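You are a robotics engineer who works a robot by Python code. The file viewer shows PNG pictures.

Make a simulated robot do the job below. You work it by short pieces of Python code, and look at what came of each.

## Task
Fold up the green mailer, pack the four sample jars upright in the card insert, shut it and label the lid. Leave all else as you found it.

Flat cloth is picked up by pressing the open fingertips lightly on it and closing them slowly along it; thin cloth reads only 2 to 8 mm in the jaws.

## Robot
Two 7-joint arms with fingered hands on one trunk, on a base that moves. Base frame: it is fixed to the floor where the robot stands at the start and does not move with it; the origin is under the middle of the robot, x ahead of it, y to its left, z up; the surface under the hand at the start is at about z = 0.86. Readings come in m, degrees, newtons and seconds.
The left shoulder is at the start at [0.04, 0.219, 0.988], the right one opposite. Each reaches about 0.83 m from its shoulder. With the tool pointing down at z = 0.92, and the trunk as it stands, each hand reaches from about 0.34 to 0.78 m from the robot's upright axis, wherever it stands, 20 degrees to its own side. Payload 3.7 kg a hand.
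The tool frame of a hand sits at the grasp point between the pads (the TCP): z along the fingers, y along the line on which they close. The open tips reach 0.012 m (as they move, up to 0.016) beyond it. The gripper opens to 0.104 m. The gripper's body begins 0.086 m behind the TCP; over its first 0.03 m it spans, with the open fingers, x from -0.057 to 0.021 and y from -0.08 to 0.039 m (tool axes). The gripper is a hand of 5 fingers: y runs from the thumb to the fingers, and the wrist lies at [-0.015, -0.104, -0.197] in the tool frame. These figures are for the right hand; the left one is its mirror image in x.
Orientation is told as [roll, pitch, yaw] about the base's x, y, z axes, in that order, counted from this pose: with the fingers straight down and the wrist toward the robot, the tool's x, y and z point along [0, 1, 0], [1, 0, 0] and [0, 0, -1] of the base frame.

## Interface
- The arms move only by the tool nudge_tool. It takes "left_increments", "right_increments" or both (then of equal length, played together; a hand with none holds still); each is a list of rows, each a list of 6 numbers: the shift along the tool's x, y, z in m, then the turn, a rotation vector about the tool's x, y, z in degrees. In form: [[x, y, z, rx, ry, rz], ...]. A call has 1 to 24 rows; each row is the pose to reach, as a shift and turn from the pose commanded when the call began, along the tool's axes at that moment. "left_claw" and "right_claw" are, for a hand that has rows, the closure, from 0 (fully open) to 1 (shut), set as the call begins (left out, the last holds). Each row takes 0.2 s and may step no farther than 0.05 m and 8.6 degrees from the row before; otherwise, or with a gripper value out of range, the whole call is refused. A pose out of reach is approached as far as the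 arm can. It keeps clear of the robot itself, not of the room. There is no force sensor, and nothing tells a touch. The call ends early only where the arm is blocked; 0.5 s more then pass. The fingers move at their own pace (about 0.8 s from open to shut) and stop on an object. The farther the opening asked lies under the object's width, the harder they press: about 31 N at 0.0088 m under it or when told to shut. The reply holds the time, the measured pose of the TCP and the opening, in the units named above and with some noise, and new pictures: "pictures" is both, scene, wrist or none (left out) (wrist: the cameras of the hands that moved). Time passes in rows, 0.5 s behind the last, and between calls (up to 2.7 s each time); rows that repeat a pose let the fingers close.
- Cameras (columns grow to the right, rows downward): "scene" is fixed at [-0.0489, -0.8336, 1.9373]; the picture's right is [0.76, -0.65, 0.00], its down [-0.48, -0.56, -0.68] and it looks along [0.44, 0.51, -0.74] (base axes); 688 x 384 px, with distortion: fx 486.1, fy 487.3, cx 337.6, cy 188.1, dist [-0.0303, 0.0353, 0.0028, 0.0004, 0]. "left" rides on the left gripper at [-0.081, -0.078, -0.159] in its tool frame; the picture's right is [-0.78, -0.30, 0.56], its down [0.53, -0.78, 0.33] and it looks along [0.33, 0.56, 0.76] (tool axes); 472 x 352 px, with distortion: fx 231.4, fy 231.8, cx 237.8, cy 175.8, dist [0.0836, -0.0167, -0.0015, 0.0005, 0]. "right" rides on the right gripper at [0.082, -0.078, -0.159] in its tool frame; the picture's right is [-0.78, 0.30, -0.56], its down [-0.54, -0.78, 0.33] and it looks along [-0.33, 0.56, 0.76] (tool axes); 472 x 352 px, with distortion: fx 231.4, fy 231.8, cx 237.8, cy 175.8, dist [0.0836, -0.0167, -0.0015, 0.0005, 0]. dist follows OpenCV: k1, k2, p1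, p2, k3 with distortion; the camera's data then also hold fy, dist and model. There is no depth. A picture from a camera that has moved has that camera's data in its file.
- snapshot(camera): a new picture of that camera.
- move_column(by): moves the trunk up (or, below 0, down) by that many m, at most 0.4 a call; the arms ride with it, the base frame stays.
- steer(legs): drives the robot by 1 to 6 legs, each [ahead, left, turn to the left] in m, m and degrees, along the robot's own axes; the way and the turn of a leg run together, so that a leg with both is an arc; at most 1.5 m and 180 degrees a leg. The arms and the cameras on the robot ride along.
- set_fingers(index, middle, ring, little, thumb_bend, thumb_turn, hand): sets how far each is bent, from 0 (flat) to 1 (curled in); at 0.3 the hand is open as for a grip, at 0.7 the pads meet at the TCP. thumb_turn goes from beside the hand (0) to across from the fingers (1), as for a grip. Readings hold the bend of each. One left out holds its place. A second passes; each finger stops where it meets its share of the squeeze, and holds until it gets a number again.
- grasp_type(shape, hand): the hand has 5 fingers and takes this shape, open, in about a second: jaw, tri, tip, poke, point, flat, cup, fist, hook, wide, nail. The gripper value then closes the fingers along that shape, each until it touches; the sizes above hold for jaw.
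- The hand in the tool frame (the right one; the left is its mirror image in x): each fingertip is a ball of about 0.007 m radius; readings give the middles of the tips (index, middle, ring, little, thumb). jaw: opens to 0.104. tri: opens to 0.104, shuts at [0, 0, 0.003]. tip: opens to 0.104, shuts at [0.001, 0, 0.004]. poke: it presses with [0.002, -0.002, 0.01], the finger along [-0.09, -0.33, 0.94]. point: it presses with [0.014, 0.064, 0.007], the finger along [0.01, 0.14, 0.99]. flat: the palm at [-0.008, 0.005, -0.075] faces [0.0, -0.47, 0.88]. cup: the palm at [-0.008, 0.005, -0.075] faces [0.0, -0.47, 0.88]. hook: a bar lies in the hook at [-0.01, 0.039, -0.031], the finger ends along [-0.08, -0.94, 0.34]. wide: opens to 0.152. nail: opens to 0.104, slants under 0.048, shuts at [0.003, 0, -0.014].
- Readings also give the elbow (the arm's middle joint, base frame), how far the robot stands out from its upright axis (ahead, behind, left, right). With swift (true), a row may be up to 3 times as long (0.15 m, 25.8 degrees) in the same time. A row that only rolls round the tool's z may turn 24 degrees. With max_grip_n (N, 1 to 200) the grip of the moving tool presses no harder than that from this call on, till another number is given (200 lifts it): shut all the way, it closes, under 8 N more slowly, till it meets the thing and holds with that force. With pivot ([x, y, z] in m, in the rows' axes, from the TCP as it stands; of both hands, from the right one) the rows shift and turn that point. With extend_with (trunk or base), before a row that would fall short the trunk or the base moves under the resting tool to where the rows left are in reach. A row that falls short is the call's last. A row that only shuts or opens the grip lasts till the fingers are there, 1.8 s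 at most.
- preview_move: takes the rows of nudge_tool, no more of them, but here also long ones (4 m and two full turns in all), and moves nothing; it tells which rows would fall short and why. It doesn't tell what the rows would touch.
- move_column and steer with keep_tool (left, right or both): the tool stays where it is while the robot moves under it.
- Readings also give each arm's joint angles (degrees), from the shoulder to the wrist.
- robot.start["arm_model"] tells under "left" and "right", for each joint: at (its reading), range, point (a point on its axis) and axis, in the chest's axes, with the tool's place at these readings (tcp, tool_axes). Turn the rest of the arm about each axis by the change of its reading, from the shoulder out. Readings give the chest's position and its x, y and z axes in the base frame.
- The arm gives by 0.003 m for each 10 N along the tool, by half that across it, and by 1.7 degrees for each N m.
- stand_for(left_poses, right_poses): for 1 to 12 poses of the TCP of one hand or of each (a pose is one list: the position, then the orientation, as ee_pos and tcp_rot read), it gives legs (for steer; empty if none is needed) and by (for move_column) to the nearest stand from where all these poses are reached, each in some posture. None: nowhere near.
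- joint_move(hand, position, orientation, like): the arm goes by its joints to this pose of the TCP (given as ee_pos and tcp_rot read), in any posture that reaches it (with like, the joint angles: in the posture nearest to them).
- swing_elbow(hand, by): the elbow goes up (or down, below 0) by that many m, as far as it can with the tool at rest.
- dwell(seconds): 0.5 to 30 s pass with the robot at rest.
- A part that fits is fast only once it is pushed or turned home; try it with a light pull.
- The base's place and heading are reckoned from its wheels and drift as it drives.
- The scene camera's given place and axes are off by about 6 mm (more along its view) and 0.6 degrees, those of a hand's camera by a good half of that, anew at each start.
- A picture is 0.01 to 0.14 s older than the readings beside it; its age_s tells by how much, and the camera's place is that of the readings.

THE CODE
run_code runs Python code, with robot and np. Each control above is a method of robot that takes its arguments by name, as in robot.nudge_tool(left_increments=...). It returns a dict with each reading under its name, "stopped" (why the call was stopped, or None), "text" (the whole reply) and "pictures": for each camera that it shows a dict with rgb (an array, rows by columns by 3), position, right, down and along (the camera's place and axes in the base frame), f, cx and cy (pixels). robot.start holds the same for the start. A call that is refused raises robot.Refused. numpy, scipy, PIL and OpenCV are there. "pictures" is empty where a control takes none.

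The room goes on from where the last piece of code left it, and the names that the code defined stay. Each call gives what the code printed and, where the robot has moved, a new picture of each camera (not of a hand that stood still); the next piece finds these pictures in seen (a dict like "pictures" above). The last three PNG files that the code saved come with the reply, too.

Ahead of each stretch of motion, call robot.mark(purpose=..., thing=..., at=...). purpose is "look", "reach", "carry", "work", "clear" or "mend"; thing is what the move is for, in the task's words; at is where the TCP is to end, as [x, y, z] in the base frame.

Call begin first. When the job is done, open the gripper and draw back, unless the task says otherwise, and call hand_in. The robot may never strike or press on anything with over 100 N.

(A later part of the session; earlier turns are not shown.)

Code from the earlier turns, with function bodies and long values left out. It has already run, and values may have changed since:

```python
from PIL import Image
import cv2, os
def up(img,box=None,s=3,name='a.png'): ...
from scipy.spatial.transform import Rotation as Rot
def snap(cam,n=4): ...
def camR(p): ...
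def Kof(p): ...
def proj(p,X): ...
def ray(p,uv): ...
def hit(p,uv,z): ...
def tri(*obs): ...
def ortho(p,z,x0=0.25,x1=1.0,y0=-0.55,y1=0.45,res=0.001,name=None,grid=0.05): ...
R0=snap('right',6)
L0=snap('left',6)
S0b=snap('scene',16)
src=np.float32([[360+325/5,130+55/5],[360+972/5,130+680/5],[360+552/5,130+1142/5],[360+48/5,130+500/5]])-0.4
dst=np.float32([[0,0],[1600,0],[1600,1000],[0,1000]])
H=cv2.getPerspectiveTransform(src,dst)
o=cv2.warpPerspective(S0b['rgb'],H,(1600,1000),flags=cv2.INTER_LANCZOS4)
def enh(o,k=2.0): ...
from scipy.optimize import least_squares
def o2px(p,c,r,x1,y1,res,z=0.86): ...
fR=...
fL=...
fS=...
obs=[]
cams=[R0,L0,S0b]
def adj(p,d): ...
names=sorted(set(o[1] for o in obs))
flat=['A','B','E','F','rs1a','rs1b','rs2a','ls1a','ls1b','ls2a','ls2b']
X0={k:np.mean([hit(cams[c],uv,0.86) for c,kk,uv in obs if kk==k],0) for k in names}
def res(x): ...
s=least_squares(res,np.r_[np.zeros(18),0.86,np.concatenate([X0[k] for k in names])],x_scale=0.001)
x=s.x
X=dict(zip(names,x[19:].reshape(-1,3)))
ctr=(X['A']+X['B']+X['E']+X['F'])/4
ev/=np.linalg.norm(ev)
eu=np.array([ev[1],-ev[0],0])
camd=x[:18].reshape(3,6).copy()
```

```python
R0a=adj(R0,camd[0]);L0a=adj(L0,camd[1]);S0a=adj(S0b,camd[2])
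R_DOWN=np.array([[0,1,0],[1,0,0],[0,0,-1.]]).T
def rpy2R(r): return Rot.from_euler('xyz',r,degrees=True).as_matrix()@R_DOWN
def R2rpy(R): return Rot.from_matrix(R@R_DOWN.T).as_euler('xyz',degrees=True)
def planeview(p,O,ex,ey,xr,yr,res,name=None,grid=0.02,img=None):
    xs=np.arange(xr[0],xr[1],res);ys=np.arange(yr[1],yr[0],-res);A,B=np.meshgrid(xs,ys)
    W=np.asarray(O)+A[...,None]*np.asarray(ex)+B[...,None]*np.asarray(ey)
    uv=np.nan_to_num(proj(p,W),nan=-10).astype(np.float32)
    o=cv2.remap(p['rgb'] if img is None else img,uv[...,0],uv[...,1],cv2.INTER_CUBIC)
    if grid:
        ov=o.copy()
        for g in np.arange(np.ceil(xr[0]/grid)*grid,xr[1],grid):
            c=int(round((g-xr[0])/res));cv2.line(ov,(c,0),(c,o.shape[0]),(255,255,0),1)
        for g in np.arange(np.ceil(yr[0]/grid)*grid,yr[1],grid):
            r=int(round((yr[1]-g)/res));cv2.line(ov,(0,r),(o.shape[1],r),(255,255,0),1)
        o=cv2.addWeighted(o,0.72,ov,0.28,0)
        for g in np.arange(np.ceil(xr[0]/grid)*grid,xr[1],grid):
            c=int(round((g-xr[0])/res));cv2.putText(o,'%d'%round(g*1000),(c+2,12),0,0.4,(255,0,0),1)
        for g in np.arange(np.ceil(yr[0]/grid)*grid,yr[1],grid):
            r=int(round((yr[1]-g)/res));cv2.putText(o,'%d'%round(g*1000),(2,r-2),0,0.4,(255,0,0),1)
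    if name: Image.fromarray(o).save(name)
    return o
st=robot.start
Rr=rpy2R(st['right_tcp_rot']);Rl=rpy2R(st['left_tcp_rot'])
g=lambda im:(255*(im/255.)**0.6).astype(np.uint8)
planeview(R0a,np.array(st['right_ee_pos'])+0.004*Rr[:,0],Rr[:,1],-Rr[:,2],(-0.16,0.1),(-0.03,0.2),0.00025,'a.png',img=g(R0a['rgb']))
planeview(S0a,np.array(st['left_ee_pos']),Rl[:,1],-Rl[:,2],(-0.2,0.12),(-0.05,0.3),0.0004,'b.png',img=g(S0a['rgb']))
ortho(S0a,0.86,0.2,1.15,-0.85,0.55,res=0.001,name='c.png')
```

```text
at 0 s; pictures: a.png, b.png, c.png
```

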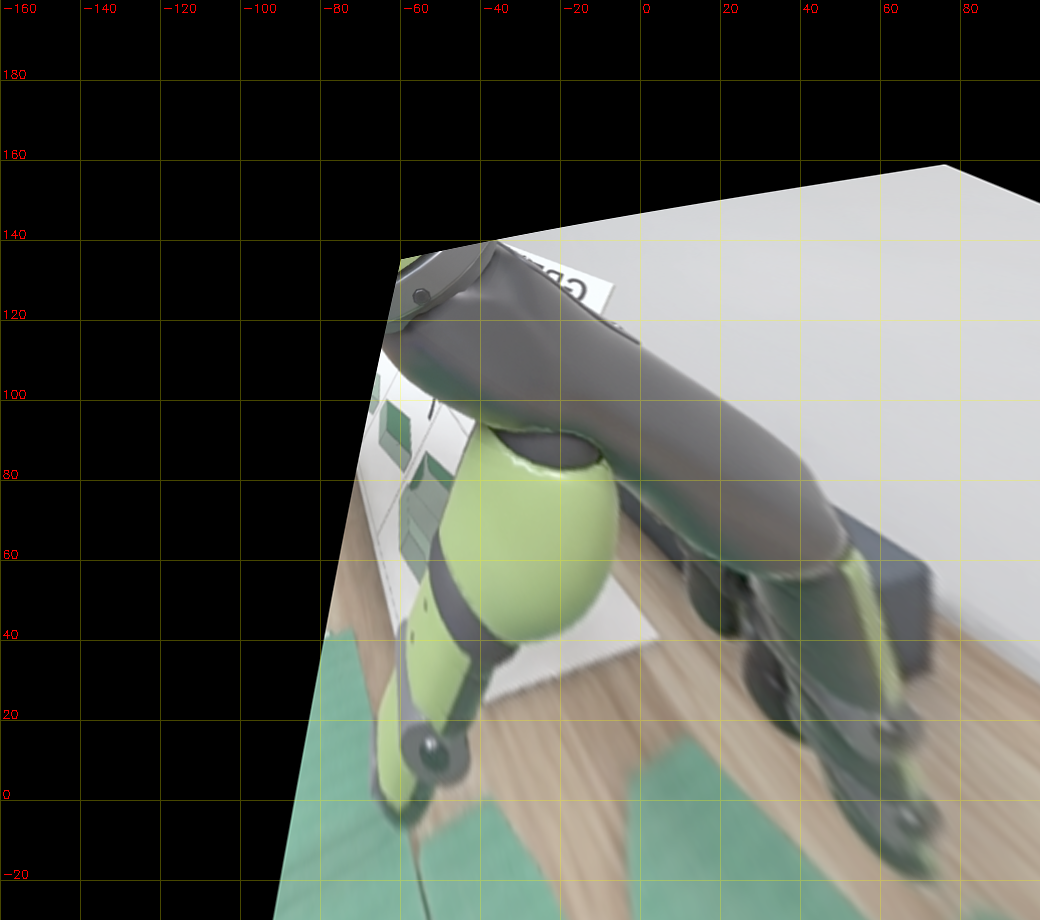

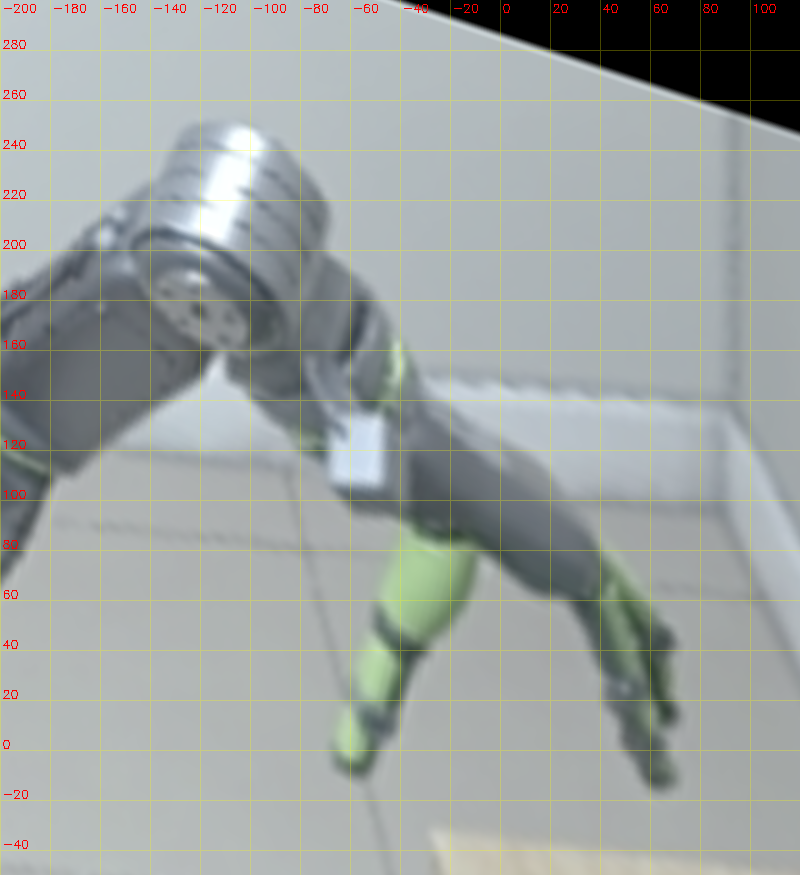

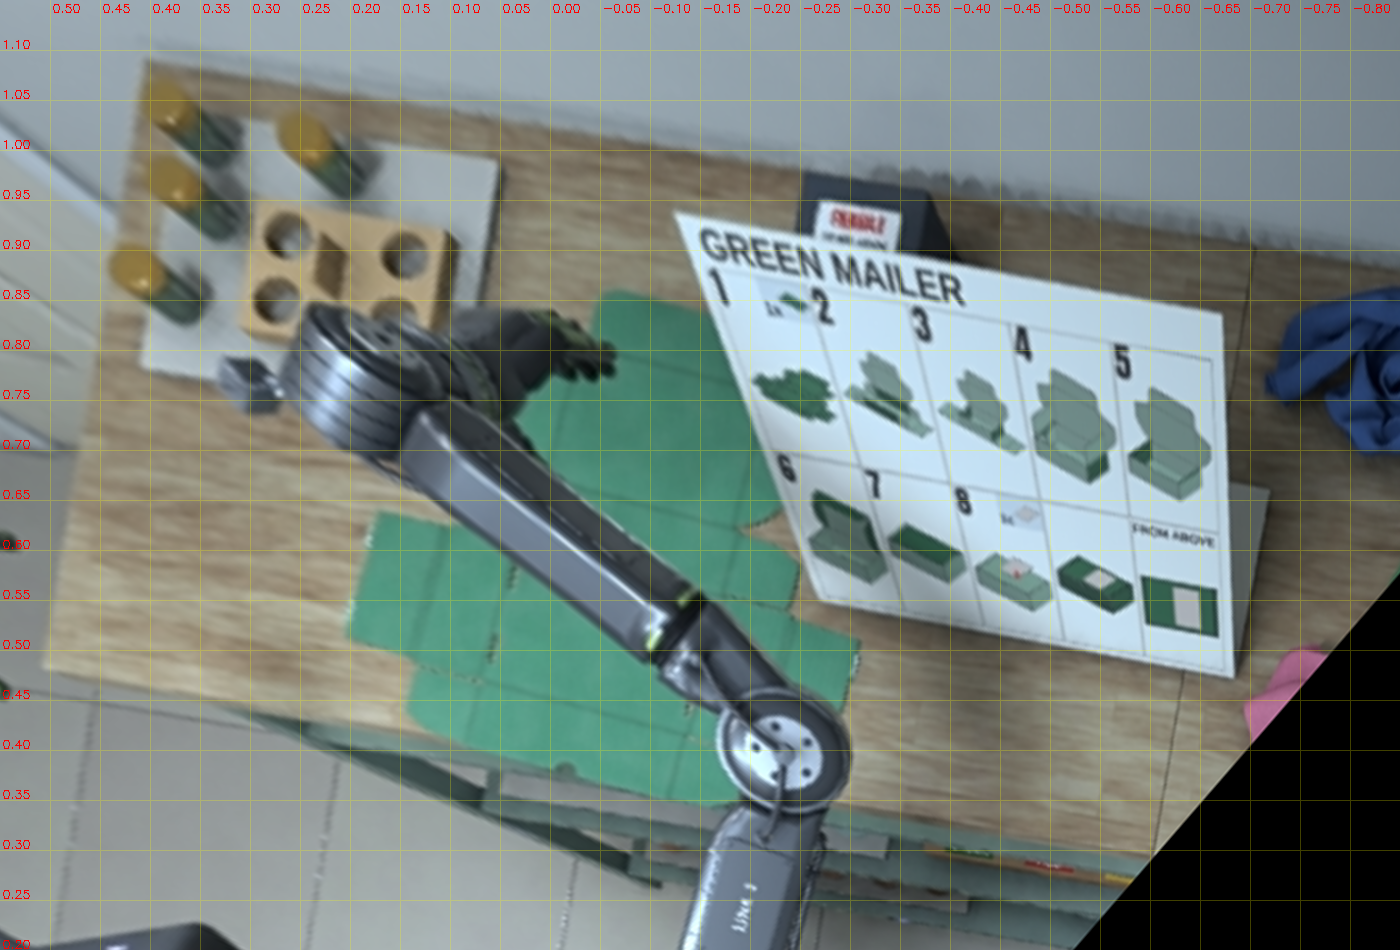

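```python
sc=lambda c,r,x0,y0,s:(x0+(c+0.5)/s-0.5,y0+(r+0.5)/s-0.5)
print('board TL',tri((R0a,sc(1222,508,0,0,3)),(S0a,sc(325,55,360,130,5))))
print('block corner',tri((R0a,sc(886,376,0,0,3)),(S0a,sc(522,135,360,130,5))))
for nm,l,s_ in (('j1',(208,375),(476,140)),('j2',(219,260),(570,122)),('j3',(190,207),(625,90)),('j4',(350,76),(697,165)),('h1',(370,292),(545,222)),('h2',(352,224),(606,199)),('h3',(521,91),(678,268)),('insFL',(303,226),(618,168)),('insFR',(563,17),(731,282))):
    print(nm,tri((L0a,sc(*l,150,0,4)),(S0a,sc(*s_,190,40,4))))
class Box: pass
B=Box();B.c=np.array([0.5107,-0.0540,0.860]);B.yaw=-15.26
def BR(): return Rot.from_euler('z',B.yaw,degrees=True).as_matrix()
def bw(u,v,w): return B.c+BR()@np.array([u,v,w])
def wb(P): return BR().T@(np.asarray(P)-B.c)
def ori(yaw=0,pitch=0,roll=0,base=None):
    # yaw relative to box; pitch>0: fingers lean forward; roll>0: fingers lean to the hand's left
    b=B.yaw if base is None else base
    return Rot.from_euler('z',b+yaw,degrees=True).as_matrix()@Rot.from_euler('y',-pitch,degrees=True).as_matrix()@Rot.from_euler('x',roll,degrees=True).as_matrix()@R_DOWN
cmd={'left':[np.array(st['left_ee_pos']),rpy2R([0,0,0])],'right':[np.array(st['right_ee_pos']),rpy2R([0,0,0])]}
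def row(h,P,R):
    P0,R0_=cmd[h]
    return list(R0_.T@(np.asarray(P)-P0))+list(Rot.from_matrix(R0_.T@R).as_rotvec(degrees=True))
def prev(**kw):
    a={h+'_increments':[[float(x) for x in row(h,P,R)] for P,R in v] for h,v in kw.items()}
    try: r=robot.preview_move(**a); return r['text']
    except robot.Refused as e: return 'REFUSED '+str(e)
r=robot.snapshot(camera='scene');print(r.keys());print(r['text'])
for yaw,pitch in ((0,40),(0,55),(25,40),(25,55),(45,45)):
    R=ori(yaw,pitch);P=bw(-0.13,-0.04,-0.02)-R@np.array([0,-0.02,0.003])
    print(yaw,pitch,np.round(P+R@[-0.015,-0.104,-0.197],3),prev(right=[(P+[0,0,0.15],R),(P,R)]))
```

```text
board TL (array([ 0.69393238, -0.29915985,  1.12428246]), [array([ 0.6, -0.8]), array([-0.1,  0.4])])
block corner (array([ 0.90693931, -0.29572582,  0.93159115]), [array([ 0.3, -0.5]), array([-0.1,  0.4])])
j1 (array([0.83251767, 0.34831858, 0.91558822]), [array([-0.4, -0.2]), array([-0. ,  0.3])])
j2 (array([0.91295368, 0.31246614, 0.91719368]), [array([-0.4, -0.2]), array([-0. ,  0.3])])
j3 (array([0.98335605, 0.31672935, 0.91825588]), [array([-0.4, -0.2]), array([0. , 0.3])])
j4 (array([0.95456702, 0.18848223, 0.91769119]), [array([-0.3, -0.2]), array([-0. ,  0.3])])
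h1 (array([0.82506447, 0.24374978, 0.88847223]), [array([-0.3, -0.2]), array([-0. ,  0.2])])
h2 (array([0.88728178, 0.23346528, 0.88862588]), [array([-0.3, -0.2]), array([-0. ,  0.2])])
h3 (array([0.86957946, 0.11973584, 0.88785715]), [array([-0.5, -0.4]), array([-0.1,  0.4])])
insFL (array([0.92587501, 0.26115695, 0.88781384]), [array([-0.6, -0.4]), array([-0. ,  0.5])])
insFR (array([0.89550624, 0.08056182, 0.88456954]), [array([0., 0.]), array([ 0., -0.])])
dict_keys(['stopped', 'text', 'taken', 'pictures'])
taken
0 40 [ 0.185 -0.022  0.939] every row is in reach
right fingertips at the last pose, as now bent (base frame): [[0.432, -0.069, 0.891], [0.429, -0.086, 0.891], [0.422, -0.102, 0.894], [0.405, -0.113, 0.908], [0.344, -0.051, 0.817]]
0 55 [ 0.166 -0.017  0.886] right hand would fall short: row 2 (row 2: the arm would meet the robot's body; short by 0.055 m and 0.0 degrees; another posture of the arm reaches the last pose; with extend_with the robot looks for a place from which the rows are in reach)
right fingertips at the last pose, as now bent (base frame): [[0.418, -0.065, 0.905], [0.415, -0.082, 0.905], [0.407, -0.098, 0.908], [0.387, -0.108, 0.917], [0.351, -0.053, 0.81]]
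25 40 [ 0.187 -0.106  0.939] right hand would fall short: row 1, 2 (row 1: joint 4 at its end (1 is at the shoulder); short by 0.018 m and 3.0 degrees; the last pose is in reach with the trunk moved by 0.1 m; with extend_with the robot looks for a place from which the rows are in reach)
right fingertips at the last pose, as now bent (base frame): [[0.431, -0.043, 0.891], [0.435, -0.06, 0.891], [0.436, -0.077, 0.894], [0.425, -0.094, 0.908], [0.343, -0.064, 0.817]]
25 55 [ 0.168 -0.109  0.886] right hand would fall short: row 1, 2 (row 1: joint 4 at its end (1 is at the shoulder); short by 0.052 m and 13.0 degrees; the last pose is in reach with the trunk moved by 0.1 m; with extend_with the robot looks for a place from which the rows are in reach)
right fingertips at the last pose, as now bent (base frame): [[0.416, -0.046, 0.905], [0.42, -0.062, 0.905], [0.42, -0.08, 0.908], [0.406, -0.097, 0.917], [0.35, -0.063, 0.81]]
45 45 [ 0.208 -0.171  0.922] right hand would fall short: row 1, 2 (row 1: joint 4 at its end (1 is at the shoulder); short by 0.033 m and 7.0 degrees; the last pose is in reach with the trunk moved by 0.1 m; with extend_with the robot looks for a place from which the rows are in reach)
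right fingertips at the last pose, as now bent (base frame): [[0.418, -0.027, 0.896], [0.428, -0.041, 0.896], [0.434, -0.057, 0.899], [0.428, -0.077, 0.911], [0.349, -0.073, 0.814]]
at 0 s; pictures: scene
```

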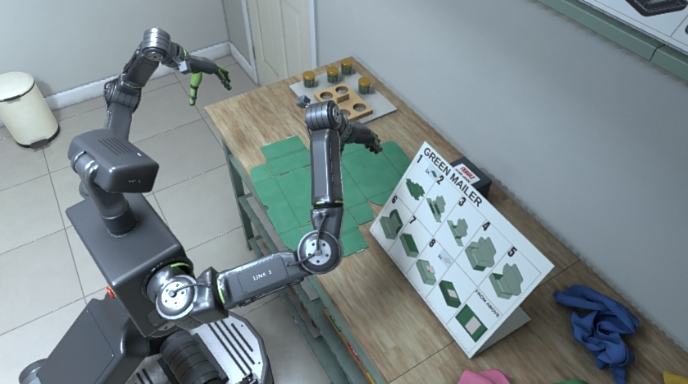

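```python
AM=st['arm_model']
def rodr(a,t):
    K=np.array([[0,-a[2],a[1]],[a[2],0,-a[0]],[-a[1],a[0],0]]);return np.eye(3)+np.sin(t)*K+(1-np.cos(t))*K@K
AMn={h:dict(at=np.array(m['at']),rng=np.array(m['range']),pt=np.array(m['point']),ax=np.array(m['axis'])/np.linalg.norm(m['axis'],axis=1)[:,None],tcp=np.array(m['tcp']),R=np.array(m['tool_axes']).T) for h,m in AM.items()}
def fk(h,q):
    m=AMn[h];R=np.eye(3);t=np.zeros(3);pts=[];axs=[]
    for i in range(7):
        pts.append(R@m['pt'][i]+t);axs.append(R@m['ax'][i])
        Ri=rodr(m['ax'][i],np.radians(q[i]-m['at'][i]));t=t+R@(m['pt'][i]-Ri@m['pt'][i]);R=R@Ri
    return R@m['tcp']+t,R@m['R'],np.array(pts),np.array(axs)
def ik(h,P,R,q0,it=60):
    m=AMn[h];q=np.array(q0,float);mid=m['rng'].mean(1);half=(m['rng'][:,1]-m['rng'][:,0])/2
    for k in range(it):
        p,Rr_,pts,axs=fk(h,q)
        e=np.r_[P-p,0.3*Rot.from_matrix(R@Rr_.T).as_rotvec()]
        J=np.vstack([np.cross(axs,p-pts).T,0.3*axs.T])
        Jp=J.T@np.linalg.inv(J@J.T+1e-4*np.eye(6))
        s_=(q-mid)/half;gr=-0.15*s_**5 if k<it-10 else 0*s_
        dq=Jp@e+(np.eye(7)-Jp@J)@gr
        dq*=min(1,0.25/(np.abs(dq).max()+1e-9))
        q=np.clip(q+np.degrees(dq),m['rng'][:,0],m['rng'][:,1])
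    return q,np.linalg.norm(e),pts
def chestT(x,y,hd,z): return np.array([x,y,z]),Rot.from_euler('z',hd,degrees=True).as_matrix()
def test(h,P,R,stance,q0=None):
    c,Rc=chestT(*stance);m=AMn[h]
    q,e,pts=ik(h,Rc.T@(P-c),Rc.T@R,m['at'] if q0 is None else q0)
    mg=np.min(np.minimum(q-m['rng'][:,0],m['rng'][:,1]-q))
    return q,e,mg,Rc@pts[3]+c
def bw2(u,v,w,c=(0.44,-0.01),yaw=-10): return np.r_[c,0.86]+Rot.from_euler('z',yaw,degrees=True).as_matrix()@np.array([u,v,w])
poses=[('Rthumb','right',bw(-0.12,-0.04,0.0),ori(0,50)),('Rpinch','right',bw(-0.06,-0.03,0.04),ori(0,-15)),('Lhold','left',bw(0,0.06,0.01),ori(-45,10)),
('Rlift','right',bw2(-0.07,-0.03,0.14),ori(0,0,base=-10)),('Lunder','left',bw2(0.17,0.2,0.02),ori(-70,20,base=-10)),('Rhold','right',bw2(0.02,-0.03,0.01),ori(20,20,base=-10)),
('Lback','left',bw2(0.04,0.2,0.15),ori(-90,20,base=-10)),('Lear','left',bw2(0.09,0.17,0.04),ori(-90,20,base=-10)),('Lside','left',bw2(-0.1,0.2,-0.04),ori(-10,45,base=-10)),('Lroll','left',bw2(0,0.11,0.03),ori(-90,0,base=-10)),('Lroll2','left',bw2(0,0.2,0.12),ori(-90,20,base=-10)),
('Lhold2','left',bw2(0,0.11,0.03,c=(0.46,0.1)),ori(-90,0,base=-10)),('Rroll','right',bw2(0,-0.11,0.03,c=(0.46,0.1)),ori(90,0,base=-10)),('Rear','right',bw2(0.09,-0.17,0.04,c=(0.46,0.1)),ori(90,20,base=-10))]
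for stance in ((-0.10,0.1,-10,0.987),(-0.10,0.1,-10,1.13),(-0.06,0.1,-10,1.2)):
    print(stance)
    for n,h,P,R in poses:
        q,e,mg,el=test(h,P,R,stance);print('  %-7s'%n,np.round(q).astype(int),'err %.3f margin %d'%(e,mg),np.round(el,2))
```

```text
(-0.1, 0.1, -10, 0.987)
  Rthumb  [ 122    6 -140  129 -158  100  -33] err 0.000 margin 6 [ 0.17 -0.19  1.14]
  Rpinch  [ 109   19  -97   73  -91   84 -120] err 0.000 margin 31 [ 0.17 -0.26  1.09]
  Lhold   [ 82  19 -62  67  78 -63  -7] err 0.000 margin 42 [0.29 0.34 0.95]
  Rlift   [ 125   25  -95   99  -92   85 -106] err 0.000 margin 29 [ 0.12 -0.28  1.16]
  Lunder  [ 93  12 -45   2 100 -83 -81] err 0.041 margin 0 [0.29 0.33 0.99]
  Rhold   [  97   35  -93  107 -134   58 -113] err 0.000 margin 29 [ 0.14 -0.33  1.02]
  Lback   [ 100   20  -46   20  108 -107  -72] err 0.000 margin 8 [0.28 0.35 1.05]
  Lear    [ 90  15 -43  16 102 -99 -82] err 0.016 margin 14 [0.29 0.3  1.03]
  Lside   [ 39  69 -63 144 -18 -61  85] err 0.000 margin 0 [0.12 0.58 0.89]
  Lroll   [ 88  26 -65  65 107 -88 -50] err 0.000 margin 27 [0.29 0.38 0.99]
  Lroll2  [ 88  34 -49  54 118 -97 -59] err 0.000 margin 17 [0.27 0.42 0.99]
  Lhold2  [ 89  37 -66  61 112 -94 -61] err 0.000 margin 21 [0.27 0.44 0.99]
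  Rroll   [  86    9  -53   53  -88   91 -172] err 0.288 margin 0 [ 0.2  -0.21  0.98]
  Rear    [  89    7  -41   17  -80   91 -172] err 0.491 margin 0 [ 0.21 -0.18  1.03]
(-0.1, 0.1, -10, 1.13)
  Rthumb  [  99   -2 -147  114 -164  107  -24] err 0.027 margin 0 [ 0.21 -0.16  1.16]
  Rpinch  [  94   21  -98   79 -105   74 -113] err 0.000 margin 40 [ 0.18 -0.27  1.15]
  Lhold   [ 68  19 -65  66  73 -50 -13] err 0.000 margin 42 [0.27 0.34 1.02]
  Rlift   [ 110   27 -100  111 -111   79  -93] err 0.000 margin 33 [ 0.15 -0.29  1.23]
  Lunder  [ 74  17 -45  20 104 -73 -83] err 0.045 margin 17 [0.29 0.31 1.08]
  Rhold   [  74   34  -90  103 -158   53 -109] err 0.000 margin 6 [ 0.13 -0.33  1.06]
  Lback   [ 79  29 -47  42 111 -95 -74] err 0.000 margin 19 [0.28 0.4  1.09]
  Lear    [  81   10  -46    3  103  -93 -100] err 0.020 margin 1 [0.29 0.33 1.07]
  Lside   [ 19  60 -66 124 -49 -52 100] err 0.000 margin 19 [0.09 0.56 0.97]
  Lroll   [ 71  27 -63  68  98 -78 -56] err 0.000 margin 36 [0.27 0.39 1.05]
  Lroll2  [ 69  37 -45  62 114 -89 -68] err 0.000 margin 25 [0.25 0.44 1.05]
  Lhold2  [ 71  38 -61  64 103 -84 -68] err 0.000 margin 31 [0.25 0.44 1.05]
  Rroll   [  73   12  -61   55  -89   78 -172] err 0.327 margin 0 [ 0.19 -0.22  1.05]
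  Rear    [  76    8  -42   18  -79   83 -172] err 0.546 margin 0 [ 0.21 -0.18  1.1 ]
(-0.06, 0.1, -10, 1.2)
  Rthumb  [  86   -5 -147  110 -164  114  -20] err 0.058 margin 0 [ 0.25 -0.14  1.16]
  Rpinch  [  86   25 -100   89 -115   71 -105] err 0.000 margin 43 [ 0.21 -0.29  1.18]
  Lhold   [ 60  22 -69  73  66 -43  -6] err 0.000 margin 45 [0.29 0.36 1.06]
  Rlift   [ 102   28 -104  121 -122   81  -82] err 0.000 margin 22 [ 0.19 -0.3   1.26]
  Lunder  [ 73  11 -43   3 105 -73 -98] err 0.026 margin 0 [0.32 0.33 1.1 ]
  Rhold   [  58   36  -84  106 -164   54 -109] err 0.046 margin 0 [ 0.13 -0.33  1.06]
  Lback   [ 64  36 -45  62 112 -87 -71] err 0.000 margin 28 [0.29 0.44 1.1 ]
  Lear    [ 67  17 -42  24 102 -87 -95] err 0.000 margin 21 [0.31 0.34 1.09]
  Lside   [ 11  55 -70 116 -66 -55 111] err 0.000 margin 27 [0.1  0.55 1.01]
  Lroll   [ 61  31 -64  77  93 -71 -54] err 0.000 margin 43 [0.29 0.41 1.07]
  Lroll2  [ 55  42 -43  75 113 -82 -69] err 0.000 margin 33 [0.26 0.47 1.07]
  Lhold2  [ 59  42 -60  75 100 -76 -67] err 0.000 margin 38 [0.27 0.47 1.08]
  Rroll   [  65   19  -67   69  -89   69 -172] err 0.309 margin 0 [ 0.2  -0.26  1.08]
  Rear    [  73    5  -41    7  -80   82 -172] err 0.549 margin 0 [ 0.23 -0.2   1.11]
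at 0 s; pictures: none, as the robot has not moved
```

```python
qRf=[80,30,-65,80,80,-70,20]
def tp(P,R,off): return P-R@np.array(off)
Rt=ori(10,45)
poses=[('Rthumb','right',tp(bw(-0.129,-0.05,-0.02),Rt,[0,-0.034,0.003]),Rt),('Rpinch','right',bw(-0.06,-0.03,0.04),ori(0,-15)),('Lhold','left',bw(0,0.06,0.01),ori(-45,10)),
('Rlift','right',bw2(-0.07,-0.03,0.14),ori(0,0,base=-10)),('Lunder','left',bw2(0.19,0.13,0.02),ori(-55,45,base=-10)),('Rhold','right',bw2(0.02,-0.03,0.01),ori(20,20,base=-10)),
('Lback','left',bw2(0.06,0.13,0.15),ori(-90,45,base=-10)),('Lear','left',bw2(0.09,0.17,0.04),ori(-80,30,base=-10)),('Lside','left',bw2(-0.055,0.2,-0.02),ori(-20,45,base=-10)),('Lroll','left',bw2(0,0.11,0.03),ori(-90,0,base=-10)),
('Rroll','right',bw2(0,-0.11,0.03,c=(0.46,0.1)),ori(90,0,base=-10)),('Rear','right',bw2(0.09,-0.17,0.04,c=(0.46,0.1)),ori(80,30,base=-10)),('Rside','right',bw2(-0.055,-0.2,-0.02,c=(0.46,0.1)),ori(20,45,base=-10))]
for stance in ((-0.08,0.09,-10,1.10),(-0.08,0.09,-10,1.17),(-0.11,0.09,-10,1.13)):
    print(stance)
    for n,h,P,R in poses:
        q,e,mg,el=test(h,P,R,stance,qRf if h=='right' else None);print('  %-7s'%n,np.round(q).astype(int),'err %.3f margin %d'%(e,mg),np.round(el,2))
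```

```text
(-0.08, 0.09, -10, 1.1)
  Rthumb  [ 32  34 -64 125 -32 -72  72] err 0.000 margin 19 [ 0.04 -0.32  0.87]
  Rpinch  [ 92  23 -90  85  71 -83  68] err 0.000 margin 31 [ 0.2  -0.29  1.11]
  Lhold   [ 69  24 -65  75  71 -53  -6] err 0.000 margin 46 [0.29 0.36 1.  ]
  Rlift   [110  27 -94 113  72 -86  88] err 0.000 margin 29 [ 0.17 -0.3   1.2 ]
  Lunder  [ 60  13 -17  32 102 -58 -85] err 0.000 margin 29 [0.28 0.32 0.96]
  Rhold   [ 63  33 -72 109  23 -64  58] err 0.000 margin 34 [ 0.14 -0.33  0.98]
  Lback   [ 67  22 -24  45 114 -92 -72] err 0.000 margin 23 [0.29 0.36 1.  ]
  Lear    [ 64  25 -33  42 106 -83 -78] err 0.000 margin 31 [0.28 0.37 0.99]
  Lside   [ 22  66 -56 125 -39 -34  98] err 0.000 margin 18 [0.11 0.57 0.97]
  Lroll   [ 73  32 -64  76 100 -79 -51] err 0.000 margin 35 [0.29 0.4  1.03]
  Rroll   [ 75  20 -67  72  96 -75 -44] err 0.000 margin 40 [ 0.2  -0.27  1.03]
  Rear    [ 63  18 -36  50 103 -74 -70] err 0.000 margin 41 [ 0.18 -0.27  0.97]
  Rside   [ 22  46 -56 126 -29 -45  74] err 0.000 margin 17 [-0.02 -0.36  0.89]
(-0.08, 0.09, -10, 1.17)
  Rthumb  [ 24  32 -64 115 -43 -63  80] err 0.000 margin 28 [ 0.01 -0.3   0.92]
  Rpinch  [ 81  22 -87  84  62 -80  69] err 0.000 margin 34 [ 0.2  -0.29  1.13]
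  Lhold   [ 63  22 -67  71  70 -46 -10] err 0.000 margin 45 [0.28 0.35 1.04]
  Rlift   [ 99  27 -94 116  60 -86  91] err 0.000 margin 28 [ 0.18 -0.31  1.21]
  Lunder  [  67    8  -11    3  106  -62 -109] err 0.011 margin 0 [0.28 0.3  1.03]
  Rhold   [ 52  31 -71 104  13 -58  58] err 0.000 margin 39 [ 0.12 -0.32  1.  ]
  Lback   [ 62  20 -24  41 113 -92 -81] err 0.000 margin 23 [0.28 0.35 1.05]
  Lear    [ 62  21 -32  32 105 -83 -89] err 0.000 margin 29 [0.28 0.35 1.04]
  Lside   [ 13  59 -54 115 -57 -30 108] err 0.000 margin 29 [0.09 0.55 1.  ]
  Lroll   [ 65  31 -63  73  96 -75 -56] err 0.000 margin 40 [0.28 0.4  1.06]
  Rroll   [ 68  19 -67  69  92 -71 -48] err 0.000 margin 41 [ 0.19 -0.27  1.06]
  Rear    [ 58  15 -34  41 102 -73 -80] err 0.000 margin 38 [ 0.18 -0.25  1.02]
  Rside   [ 10  40 -49 115 -43 -34  78] err 0.000 margin 28 [-0.06 -0.33  0.92]
(-0.11, 0.09, -10, 1.13)
  Rthumb  [ 32  31 -64 116 -34 -66  76] err 0.000 margin 28 [ 0.02 -0.31  0.9 ]
  Rpinch  [ 86  19 -87  75  67 -81  63] err 0.000 margin 33 [ 0.18 -0.27  1.11]
  Lhold   [ 68  19 -64  64  75 -50 -16] err 0.000 margin 42 [0.26 0.34 1.02]
  Rlift   [103  25 -93 108  66 -85  84] err 0.000 margin 30 [ 0.15 -0.3   1.2 ]
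  Lunder  [ 65  10 -22  16 111 -58 -96] err 0.027 margin 14 [0.27 0.28 1.05]
  Rhold   [ 59  30 -71 100  21 -58  55] err 0.000 margin 43 [ 0.11 -0.31  0.99]
  Lback   [ 78  14 -22  14 107 -99 -90] err 0.000 margin 11 [0.28 0.31 1.09]
  Lear    [ 72  17 -30  16 101 -87 -93] err 0.007 margin 14 [0.28 0.31 1.09]
  Lside   [ 18  60 -50 116 -41 -27  97] err 0.000 margin 28 [0.08 0.55 0.97]
  Lroll   [ 72  27 -63  65  99 -79 -59] err 0.000 margin 35 [0.26 0.38 1.05]
  Rroll   [ 74  14 -66  59  94 -75 -52] err 0.000 margin 37 [ 0.18 -0.24  1.05]
  Rear    [ 69   9 -33  25 100 -77 -84] err 0.000 margin 22 [ 0.18 -0.23  1.03]
  Rside   [ 20  41 -52 117 -31 -38  72] err 0.000 margin 27 [-0.05 -0.34  0.9 ]
at 0 s; pictures: none, as the robot has not moved
```

```python
from scipy.spatial.transform import Slerp
CI={'right':0,'left':1,'scene':2}
last=dict(st);LOG=[]
def fl(a): return [float(x) for x in a]
def meas(h,r=None):
    r=r or last; return np.array(r[h+'_ee_pos']),rpy2R(r[h+'_tcp_rot'])
def upd(r):
    global last
    last=r
    if r.get('stopped'): print('STOPPED:',r['stopped'])
    return r
def sync(*hs):
    for h in hs or ('left','right'): cmd[h]=list(meas(h))
def tips(h):
    P,R=meas(h);return P+np.array(last[h+'_fingertips'])@R.T
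def rep(*hs):
    for h in hs or ('left','right'):
        P,R=meas(h);P0,R0_=cmd[h]
        print(h,'tcp',np.round(P,4),'box',np.round(wb(P),4),'err mm',np.round(BR().T@(P-P0)*1000,1),'deg',np.round(BR().T@Rot.from_matrix(R@R0_.T).as_rotvec(degrees=True),1),'gap',last[h+'_finger_gap'],'bend',last[h+'_bend'],'q',np.round(last[h+'_joint angles']).astype(int))
def pic(cam,n=3):
    p=snap(cam,n);p['cam']=cam;p['clock']=last['clock'];p['base']=list(last['robot x, y, heading']);LOG.append(p);return adj(p,camd[CI[cam]])
def mark(purpose,thing,at): robot.mark(purpose=purpose,thing=thing,at=fl(np.round(at,3)))
for p,c in ((R0,'right'),(L0,'left'),(S0b,'scene')): p['cam']=c;p['clock']=0;p['base']=[0,0,0];LOG.append(p)
mark('reach','green mailer',[0.46,-0.175,1.18])
upd(robot.move_column(by=0.13))
upd(robot.steer(legs=[[-0.0845,0.082,-10]]))
print(last['text'])
sync()
```

```text
clock: 4.0
left_ee_pos: [0.3809, 0.2929, 1.2074]
left_tcp_rot: [0.0, 0.2, -10.0]
left_finger_gap: 0.1036
left_shape: jaw
left_bend: [0.3, 0.3, 0.3, 0.3, 0.3, 0.97]
left_fingertips: [[-0.006, 0.0586, 0.0039], [0.0102, 0.0582, 0.0038], [0.0279, 0.0603, -0.0002], [0.043, 0.0574, -0.0194], [-0.0001, -0.0593, 0.0011]]
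left_joint angles: [106.8, 54.3, -50.0, 105.4, 84.2, -115.3, 45.7]
left_elbow: [0.2271, 0.5117, 1.1895]
right_ee_pos: [0.4611, -0.1705, 1.181]
right_tcp_rot: [0.0, 0.2, -9.9]
right_finger_gap: 0.1037
right_shape: jaw
right_bend: [0.3, 0.3, 0.3, 0.3, 0.3, 0.97]
right_fingertips: [[0.0066, 0.0576, 0.0022], [-0.011, 0.0589, 0.0038], [-0.028, 0.0588, 0.0007], [-0.0432, 0.0575, -0.0189], [0.0008, -0.0583, 0.0019]]
right_joint angles: [106.1, 29.3, -63.8, 76.7, -111.6, 100.2, -138.7]
right_elbow: [0.1668, -0.3136, 1.2055]
trunk travel left (down, up): [-0.355, 0.116]
robot x, y, heading: [-0.0768, 0.0904, -9.9]
stands out: [0.651, 0.371, 0.547, 0.436]
chest position: [-0.0754, 0.0908, 1.1173]
chest axes: [[0.9848, -0.1738, -0.0017], [0.1738, 0.9848, -0.0011], [0.0019, 0.0007, 1.0]]
at 4 s; pictures: scene, right, left
```

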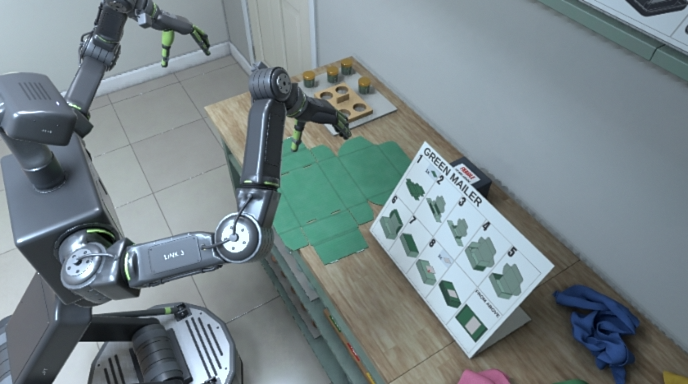

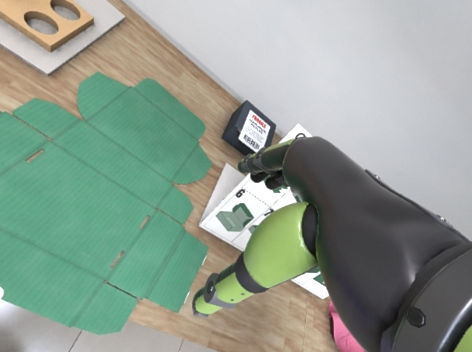

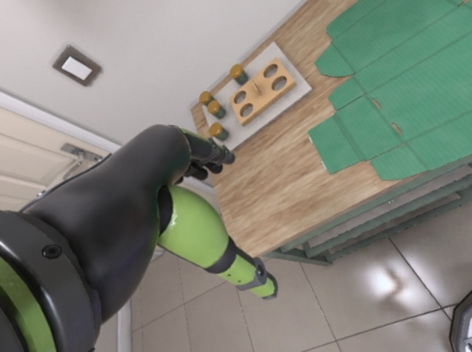

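```python
R1=pic('right',5);L1=pic('left',5);S1=pic('scene',5)
G=dict(hd=0.0725,hw=0.109,ew=0.1067,H=0.0665,Hb=0.069,So=0.068,St=0.0075,Si=0.064,Ld=0.137,Lw=0.097,T=0.057,t=0.0015)
def Tm(R=np.eye(3),t=(0,0,0)):
    M=np.eye(4);M[:3,:3]=R;M[:3,3]=t;return M
def hinge(pt,ax,deg):
    R=rodr(np.array(ax,float),np.radians(deg));pt=np.array(pt,float);return Tm(R,pt-R@pt)
ANG=dict(F=0,K=0,eFL=0,eFR=0,eKL=0,eKR=0,oL=0,sL=0,iL=0,oR=0,sR=0,iR=0,lid=0,fL=0,fR=0,tuck=0)
def panels(A=None,M0=None):
    a=dict(ANG);a.update(A or {});g=G;hd=g['hd'];ew=g['ew'];hw=g['hw'];t=g['t']
    M0=Tm(BR(),B.c) if M0 is None else M0
    out={}
    def add(n,M,pts): out[n]=(M@np.c_[np.array(pts),np.full(len(pts),t),np.ones(len(pts))].T).T[:,:3]
    add('base',M0,[(-hd,-hw),(-hd,hw),(hd,hw),(hd,-hw)])
    MF=M0@hinge((-hd,0,t),(0,1,0),a['F']);MK=M0@hinge((hd,0,t),(0,-1,0),a['K'])
    add('F',MF,[(-hd,-ew),(-hd,ew),(-hd-g['H'],ew),(-hd-g['H'],-ew)])
    add('K',MK,[(hd,-ew),(hd,ew),(hd+g['Hb'],ew),(hd+g['Hb'],-ew)])
    ML=MK@hinge((hd+g['Hb'],0,t),(0,-1,0),a['lid']);u0=hd+g['Hb'];u1=u0+g['Ld'];lw=g['Lw']
    add('lid',ML,[(u0,-lw),(u0,lw),(u1,lw),(u1,-lw)])
    add('tuck',ML@hinge((u1,0,t),(0,-1,0),a['tuck']),[(u1,-0.093),(u1,0.093),(u1+0.042,0.091),(u1+0.053,0.085),(u1+g['T'],0.074),(u1+g['T'],-0.074),(u1+0.053,-0.085),(u1+0.042,-0.091)])
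    for s,n in ((1,'L'),(-1,'R')):
        for d,M,k in ((-1,MF,'eF'),(1,MK,'eK')):
            add(k+n,M@hinge((0,s*ew,t),(s,0,0),a[k+n]),[(d*(hd+0.002),s*ew),(d*(hd+0.002),s*0.1715),(d*0.1218,s*0.1715),(d*0.1365,s*0.143),(d*0.1365,s*ew)])
        Mo=M0@hinge((0,s*hw,t),(s,0,0),a['o'+n]);v1=hw+g['So'];v2=v1+g['St'];v3=v2+g['Si']
        add('o'+n,Mo,[(-0.0715,s*hw),(-0.0715,s*v1),(0.0715,s*v1),(0.0715,s*hw)])
        Ms=Mo@hinge((0,s*v1,t),(s,0,0),a['s'+n]);add('s'+n,Ms,[(-0.068,s*v1),(-0.068,s*v2),(0.068,s*v2),(0.068,s*v1)])
        Mi=Ms@hinge((0,s*v2,t),(s,0,0),a['i'+n]);add('i'+n,Mi,[(-0.0655,s*v2),(-0.0655,s*v3),(0.0655,s*v3),(0.0655,s*v2)])
        add('f'+n,ML@hinge((0,s*lw,t),(s,0,0),a['f'+n]),[(u0+0.002,s*lw),(u0+0.008,s*0.113),(u0+0.022,s*0.131),(u0+0.04,s*0.146),(u0+0.059,s*0.156),(0.252,s*0.156),(u1-0.006,s*lw)])
        for j,uc in enumerate((-0.0375,0.0375)): add('slot%s%d'%(n,j),M0,[(uc-0.015,s*0.1),(uc-0.015,s*0.1045),(uc+0.015,s*0.1045),(uc+0.015,s*0.1)])
    return out
def overlay(p,polys=None,pts=None,box=None,s=3,name='a.png',col=(255,0,0),gam=1.0):
    img=p['rgb'];x0,y0=0,0
    if box is not None: x0,y0,x1,y1=box;img=img[y0:y1,x0:x1]
    o=cv2.resize(img,None,fx=s,fy=s,interpolation=cv2.INTER_CUBIC)
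    if gam!=1: o=(255*(o/255.)**gam).astype(np.uint8)
    o=np.ascontiguousarray(o)
    f=lambda X:(proj(p,X)-[x0,y0]+0.5)*s-0.5
    for n,Q in (polys or {}).items():
        for i in range(len(Q)):
            seg=f(np.linspace(Q[i],Q[(i+1)%len(Q)],8))
            if np.isfinite(seg).all() and np.abs(seg).max()<1e4: cv2.polylines(o,[np.round(seg*16).astype(np.int32)],False,col,1,cv2.LINE_AA,4)
    for X in (pts if pts is not None else []):
        c=f(np.array(X))
        if np.isfinite(c).all(): cv2.circle(o,tuple(int(v) for v in np.round(c)),3,(255,255,0),1)
    Image.fromarray(o).save(name)
edge={'e':np.array([[0.482,0.505,0.86],[0.395,0,0.86]]),'e2':np.array([[0.292,-0.6,0.86],[0.395,0,0.86]])}
overlay(R1,{**panels(),**edge},box=(0,50,300,352),s=4,name='a.png');overlay(L1,{**panels(),**edge},box=(250,0,472,230),s=5,name='b.png');overlay(S1,{**panels(),**edge},box=(220,110,440,300),s=5,name='c.png')
```

```text
at 4 s; pictures: a.png, b.png, c.png
```

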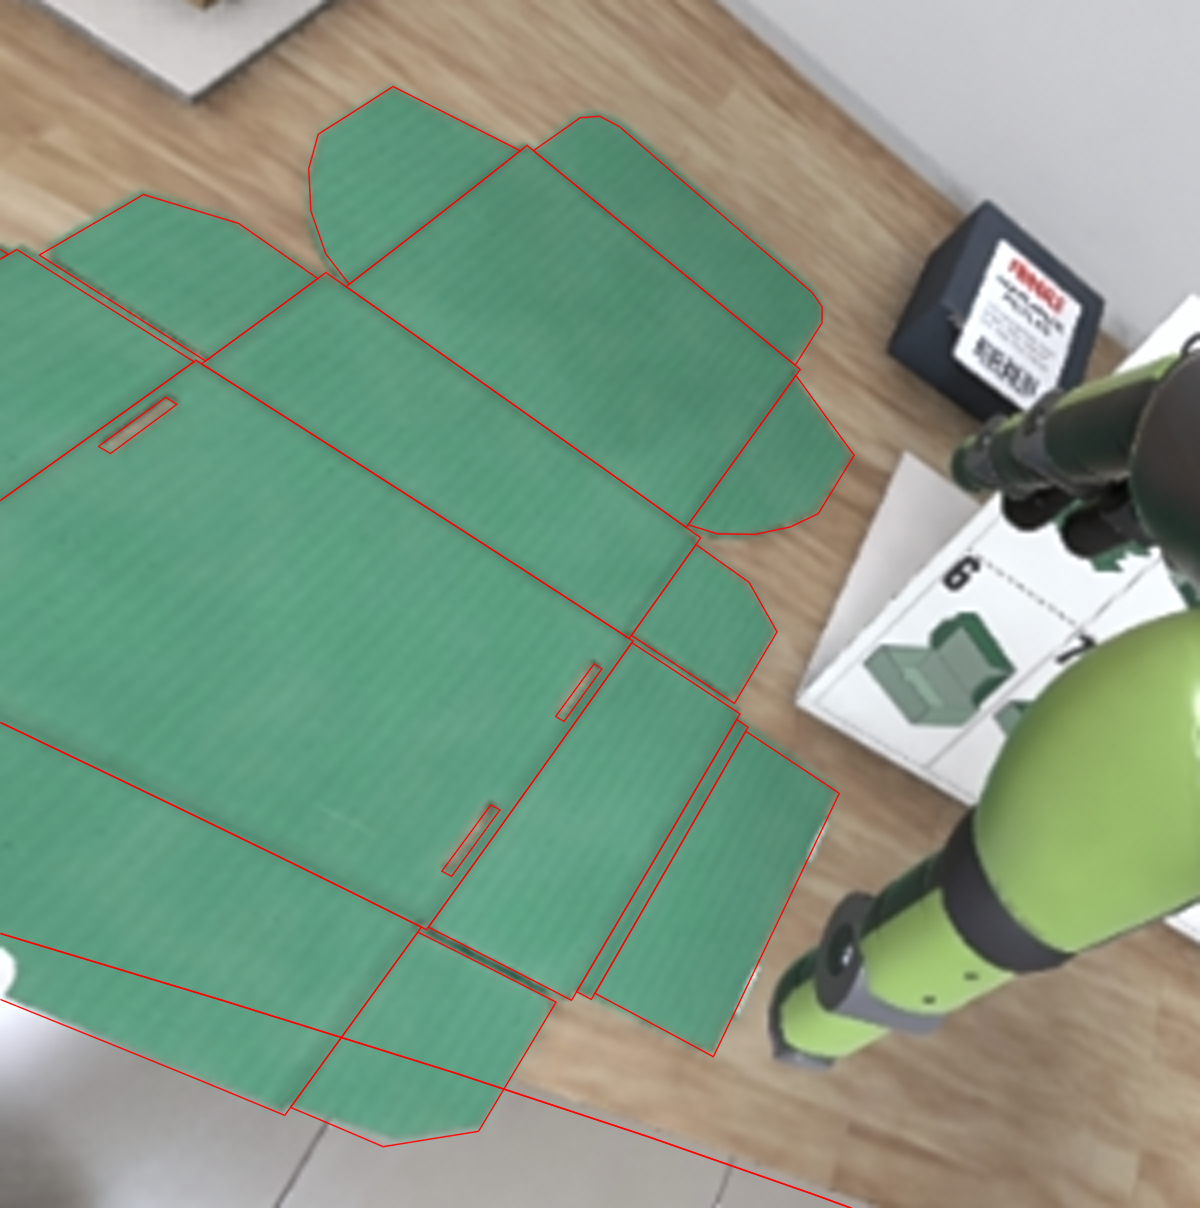

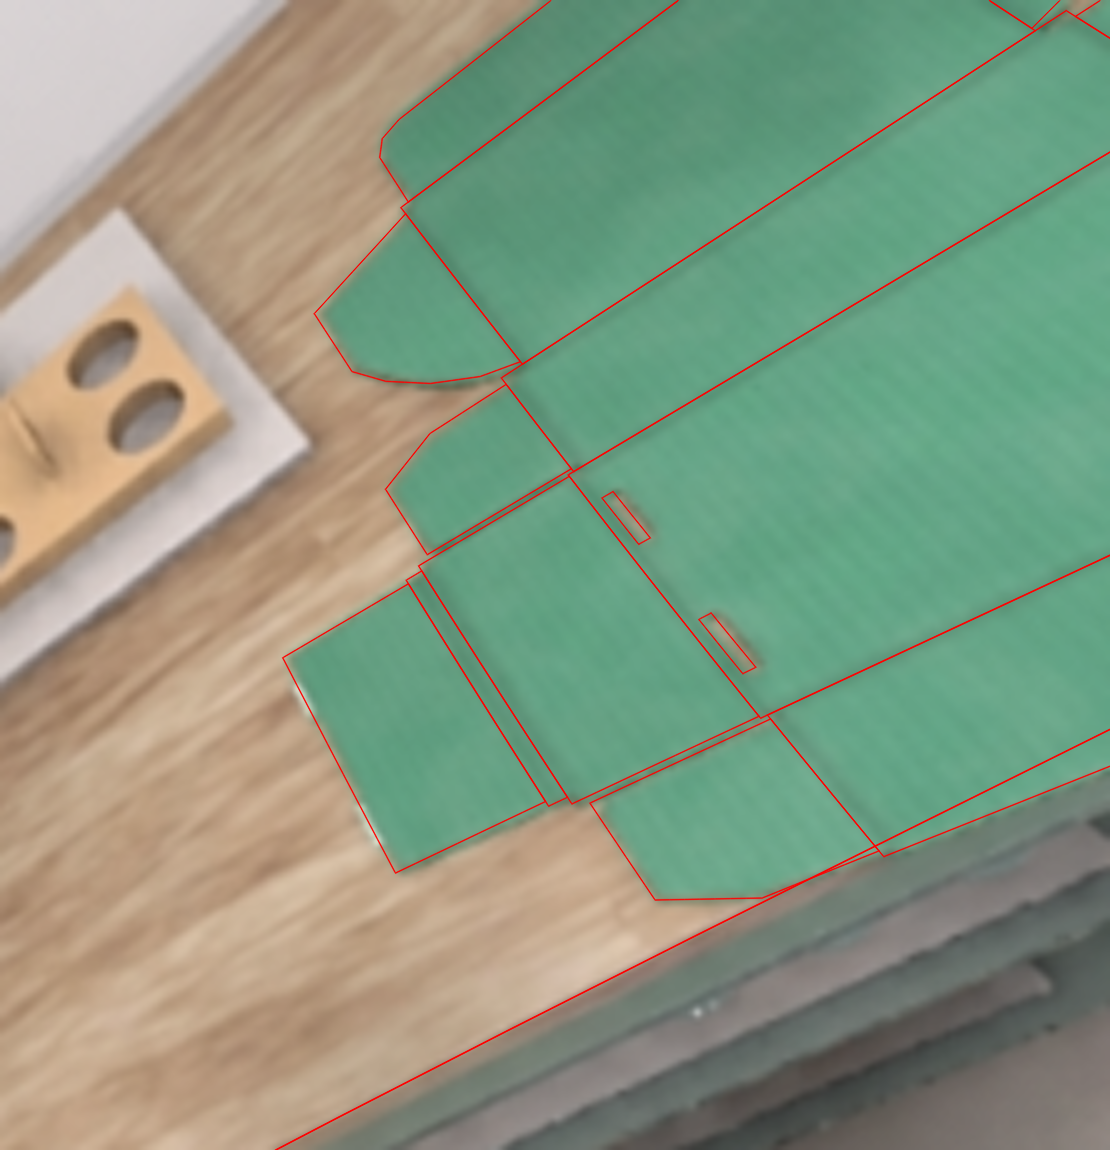

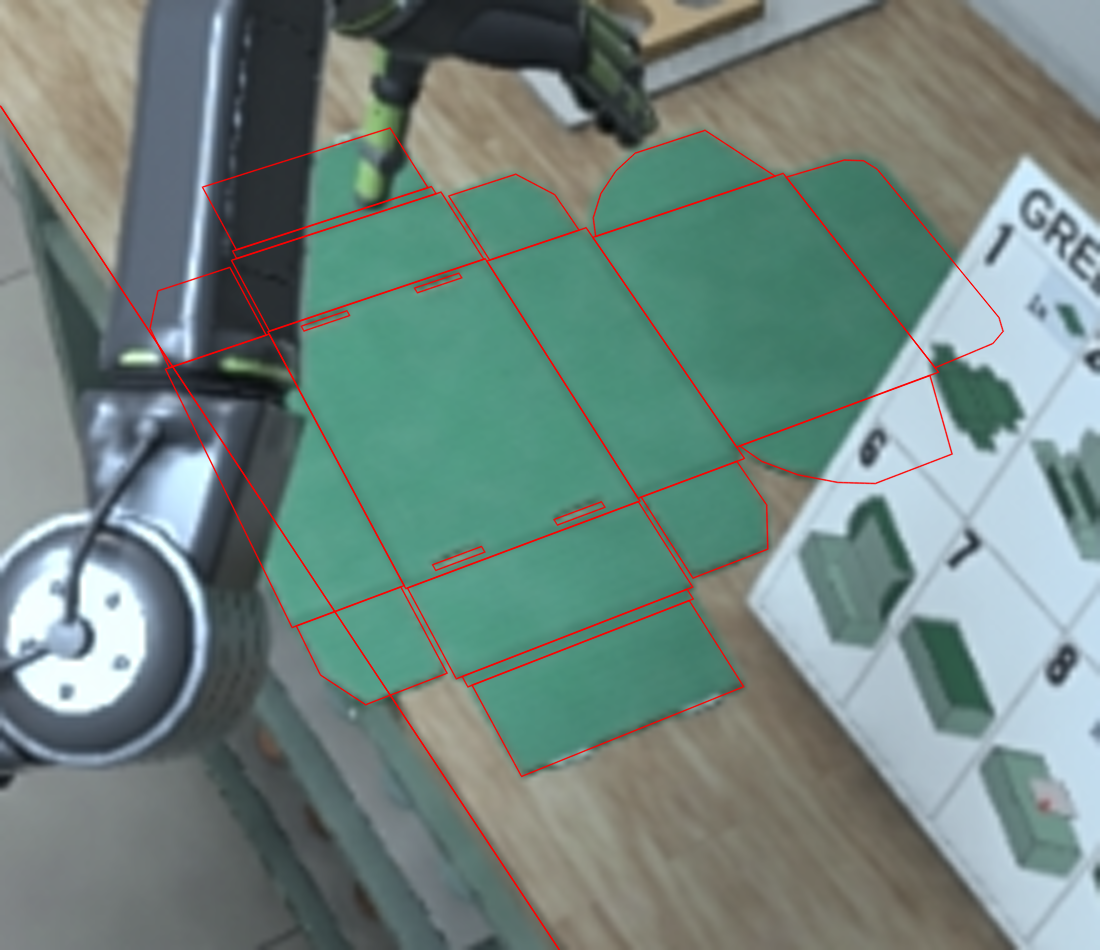

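```python
def chest(): return np.array(last['chest position']),np.array(last['chest axes']).T
def jline(h,P,R,qg,n=9):
    c,Rc=chest();q1,e,_=ik(h,Rc.T@(P-c),Rc.T@R,qg);q0=np.array(last[h+'_joint angles'])
    print('goal',np.round(q1),round(e,4))
    for t in np.linspace(0,1,n):
        p,Rr_,pts,_=fk(h,q0+(q1-q0)*t);cam=p+Rr_@[0.082*(1 if h=='right' else -1),-0.078,-0.159]
        print(np.round(Rc@p+c,3),'cam',np.round(Rc@cam+c,2),'wrist',np.round(Rc@pts[5]+c,2),'elbow',np.round(Rc@pts[3]+c,2))
    return q1
TH=[0,-0.034,0.003]
Rt=ori(5,45);Ppre=tp(bw(-0.16,-0.06,0.10),Rt,TH);print(Ppre)
qg=jline('right',Ppre,Rt,[40,34,-64,120,-20,-72,72])
```

```text
[ 0.3621192  -0.07367689  0.98616295]
goal [ 26.  18. -46. 140. -28. -88.  43.] 0.0
[ 0.458 -0.173  1.182] cam [ 0.4  -0.08  1.34] wrist [ 0.35 -0.17  1.38] elbow [ 0.17 -0.32  1.21]
[ 0.475 -0.032  1.153] cam [ 0.4  -0.04  1.33] wrist [ 0.36 -0.14  1.31] elbow [ 0.18 -0.31  1.16]
[0.442 0.081 1.173] cam [ 0.4  -0.04  1.32] wrist [ 0.36 -0.11  1.25] elbow [ 0.19 -0.31  1.11]
[0.4   0.125 1.227] cam [ 0.4  -0.06  1.27] wrist [ 0.34 -0.09  1.19] elbow [ 0.19 -0.3   1.06]
[0.384 0.101 1.273] cam [ 0.41 -0.08  1.19] wrist [ 0.31 -0.07  1.15] elbow [ 0.18 -0.29  1.01]
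[0.399 0.038 1.27 ] cam [ 0.38 -0.05  1.1 ] wrist [ 0.27 -0.06  1.11] elbow [ 0.16 -0.28  0.96]
[ 0.419 -0.025  1.206] cam [ 0.32 -0.01  1.04] wrist [ 0.23 -0.05  1.08] elbow [ 0.13 -0.27  0.92]
[ 0.412 -0.063  1.1  ] cam [0.26 0.03 1.03] wrist [ 0.19 -0.05  1.06] elbow [ 0.1  -0.26  0.88]
[ 0.362 -0.074  0.986] cam [0.21 0.04 1.04] wrist [ 0.15 -0.05  1.05] elbow [ 0.06 -0.24  0.85]
at 4 s; pictures: none, as the robot has not moved
```

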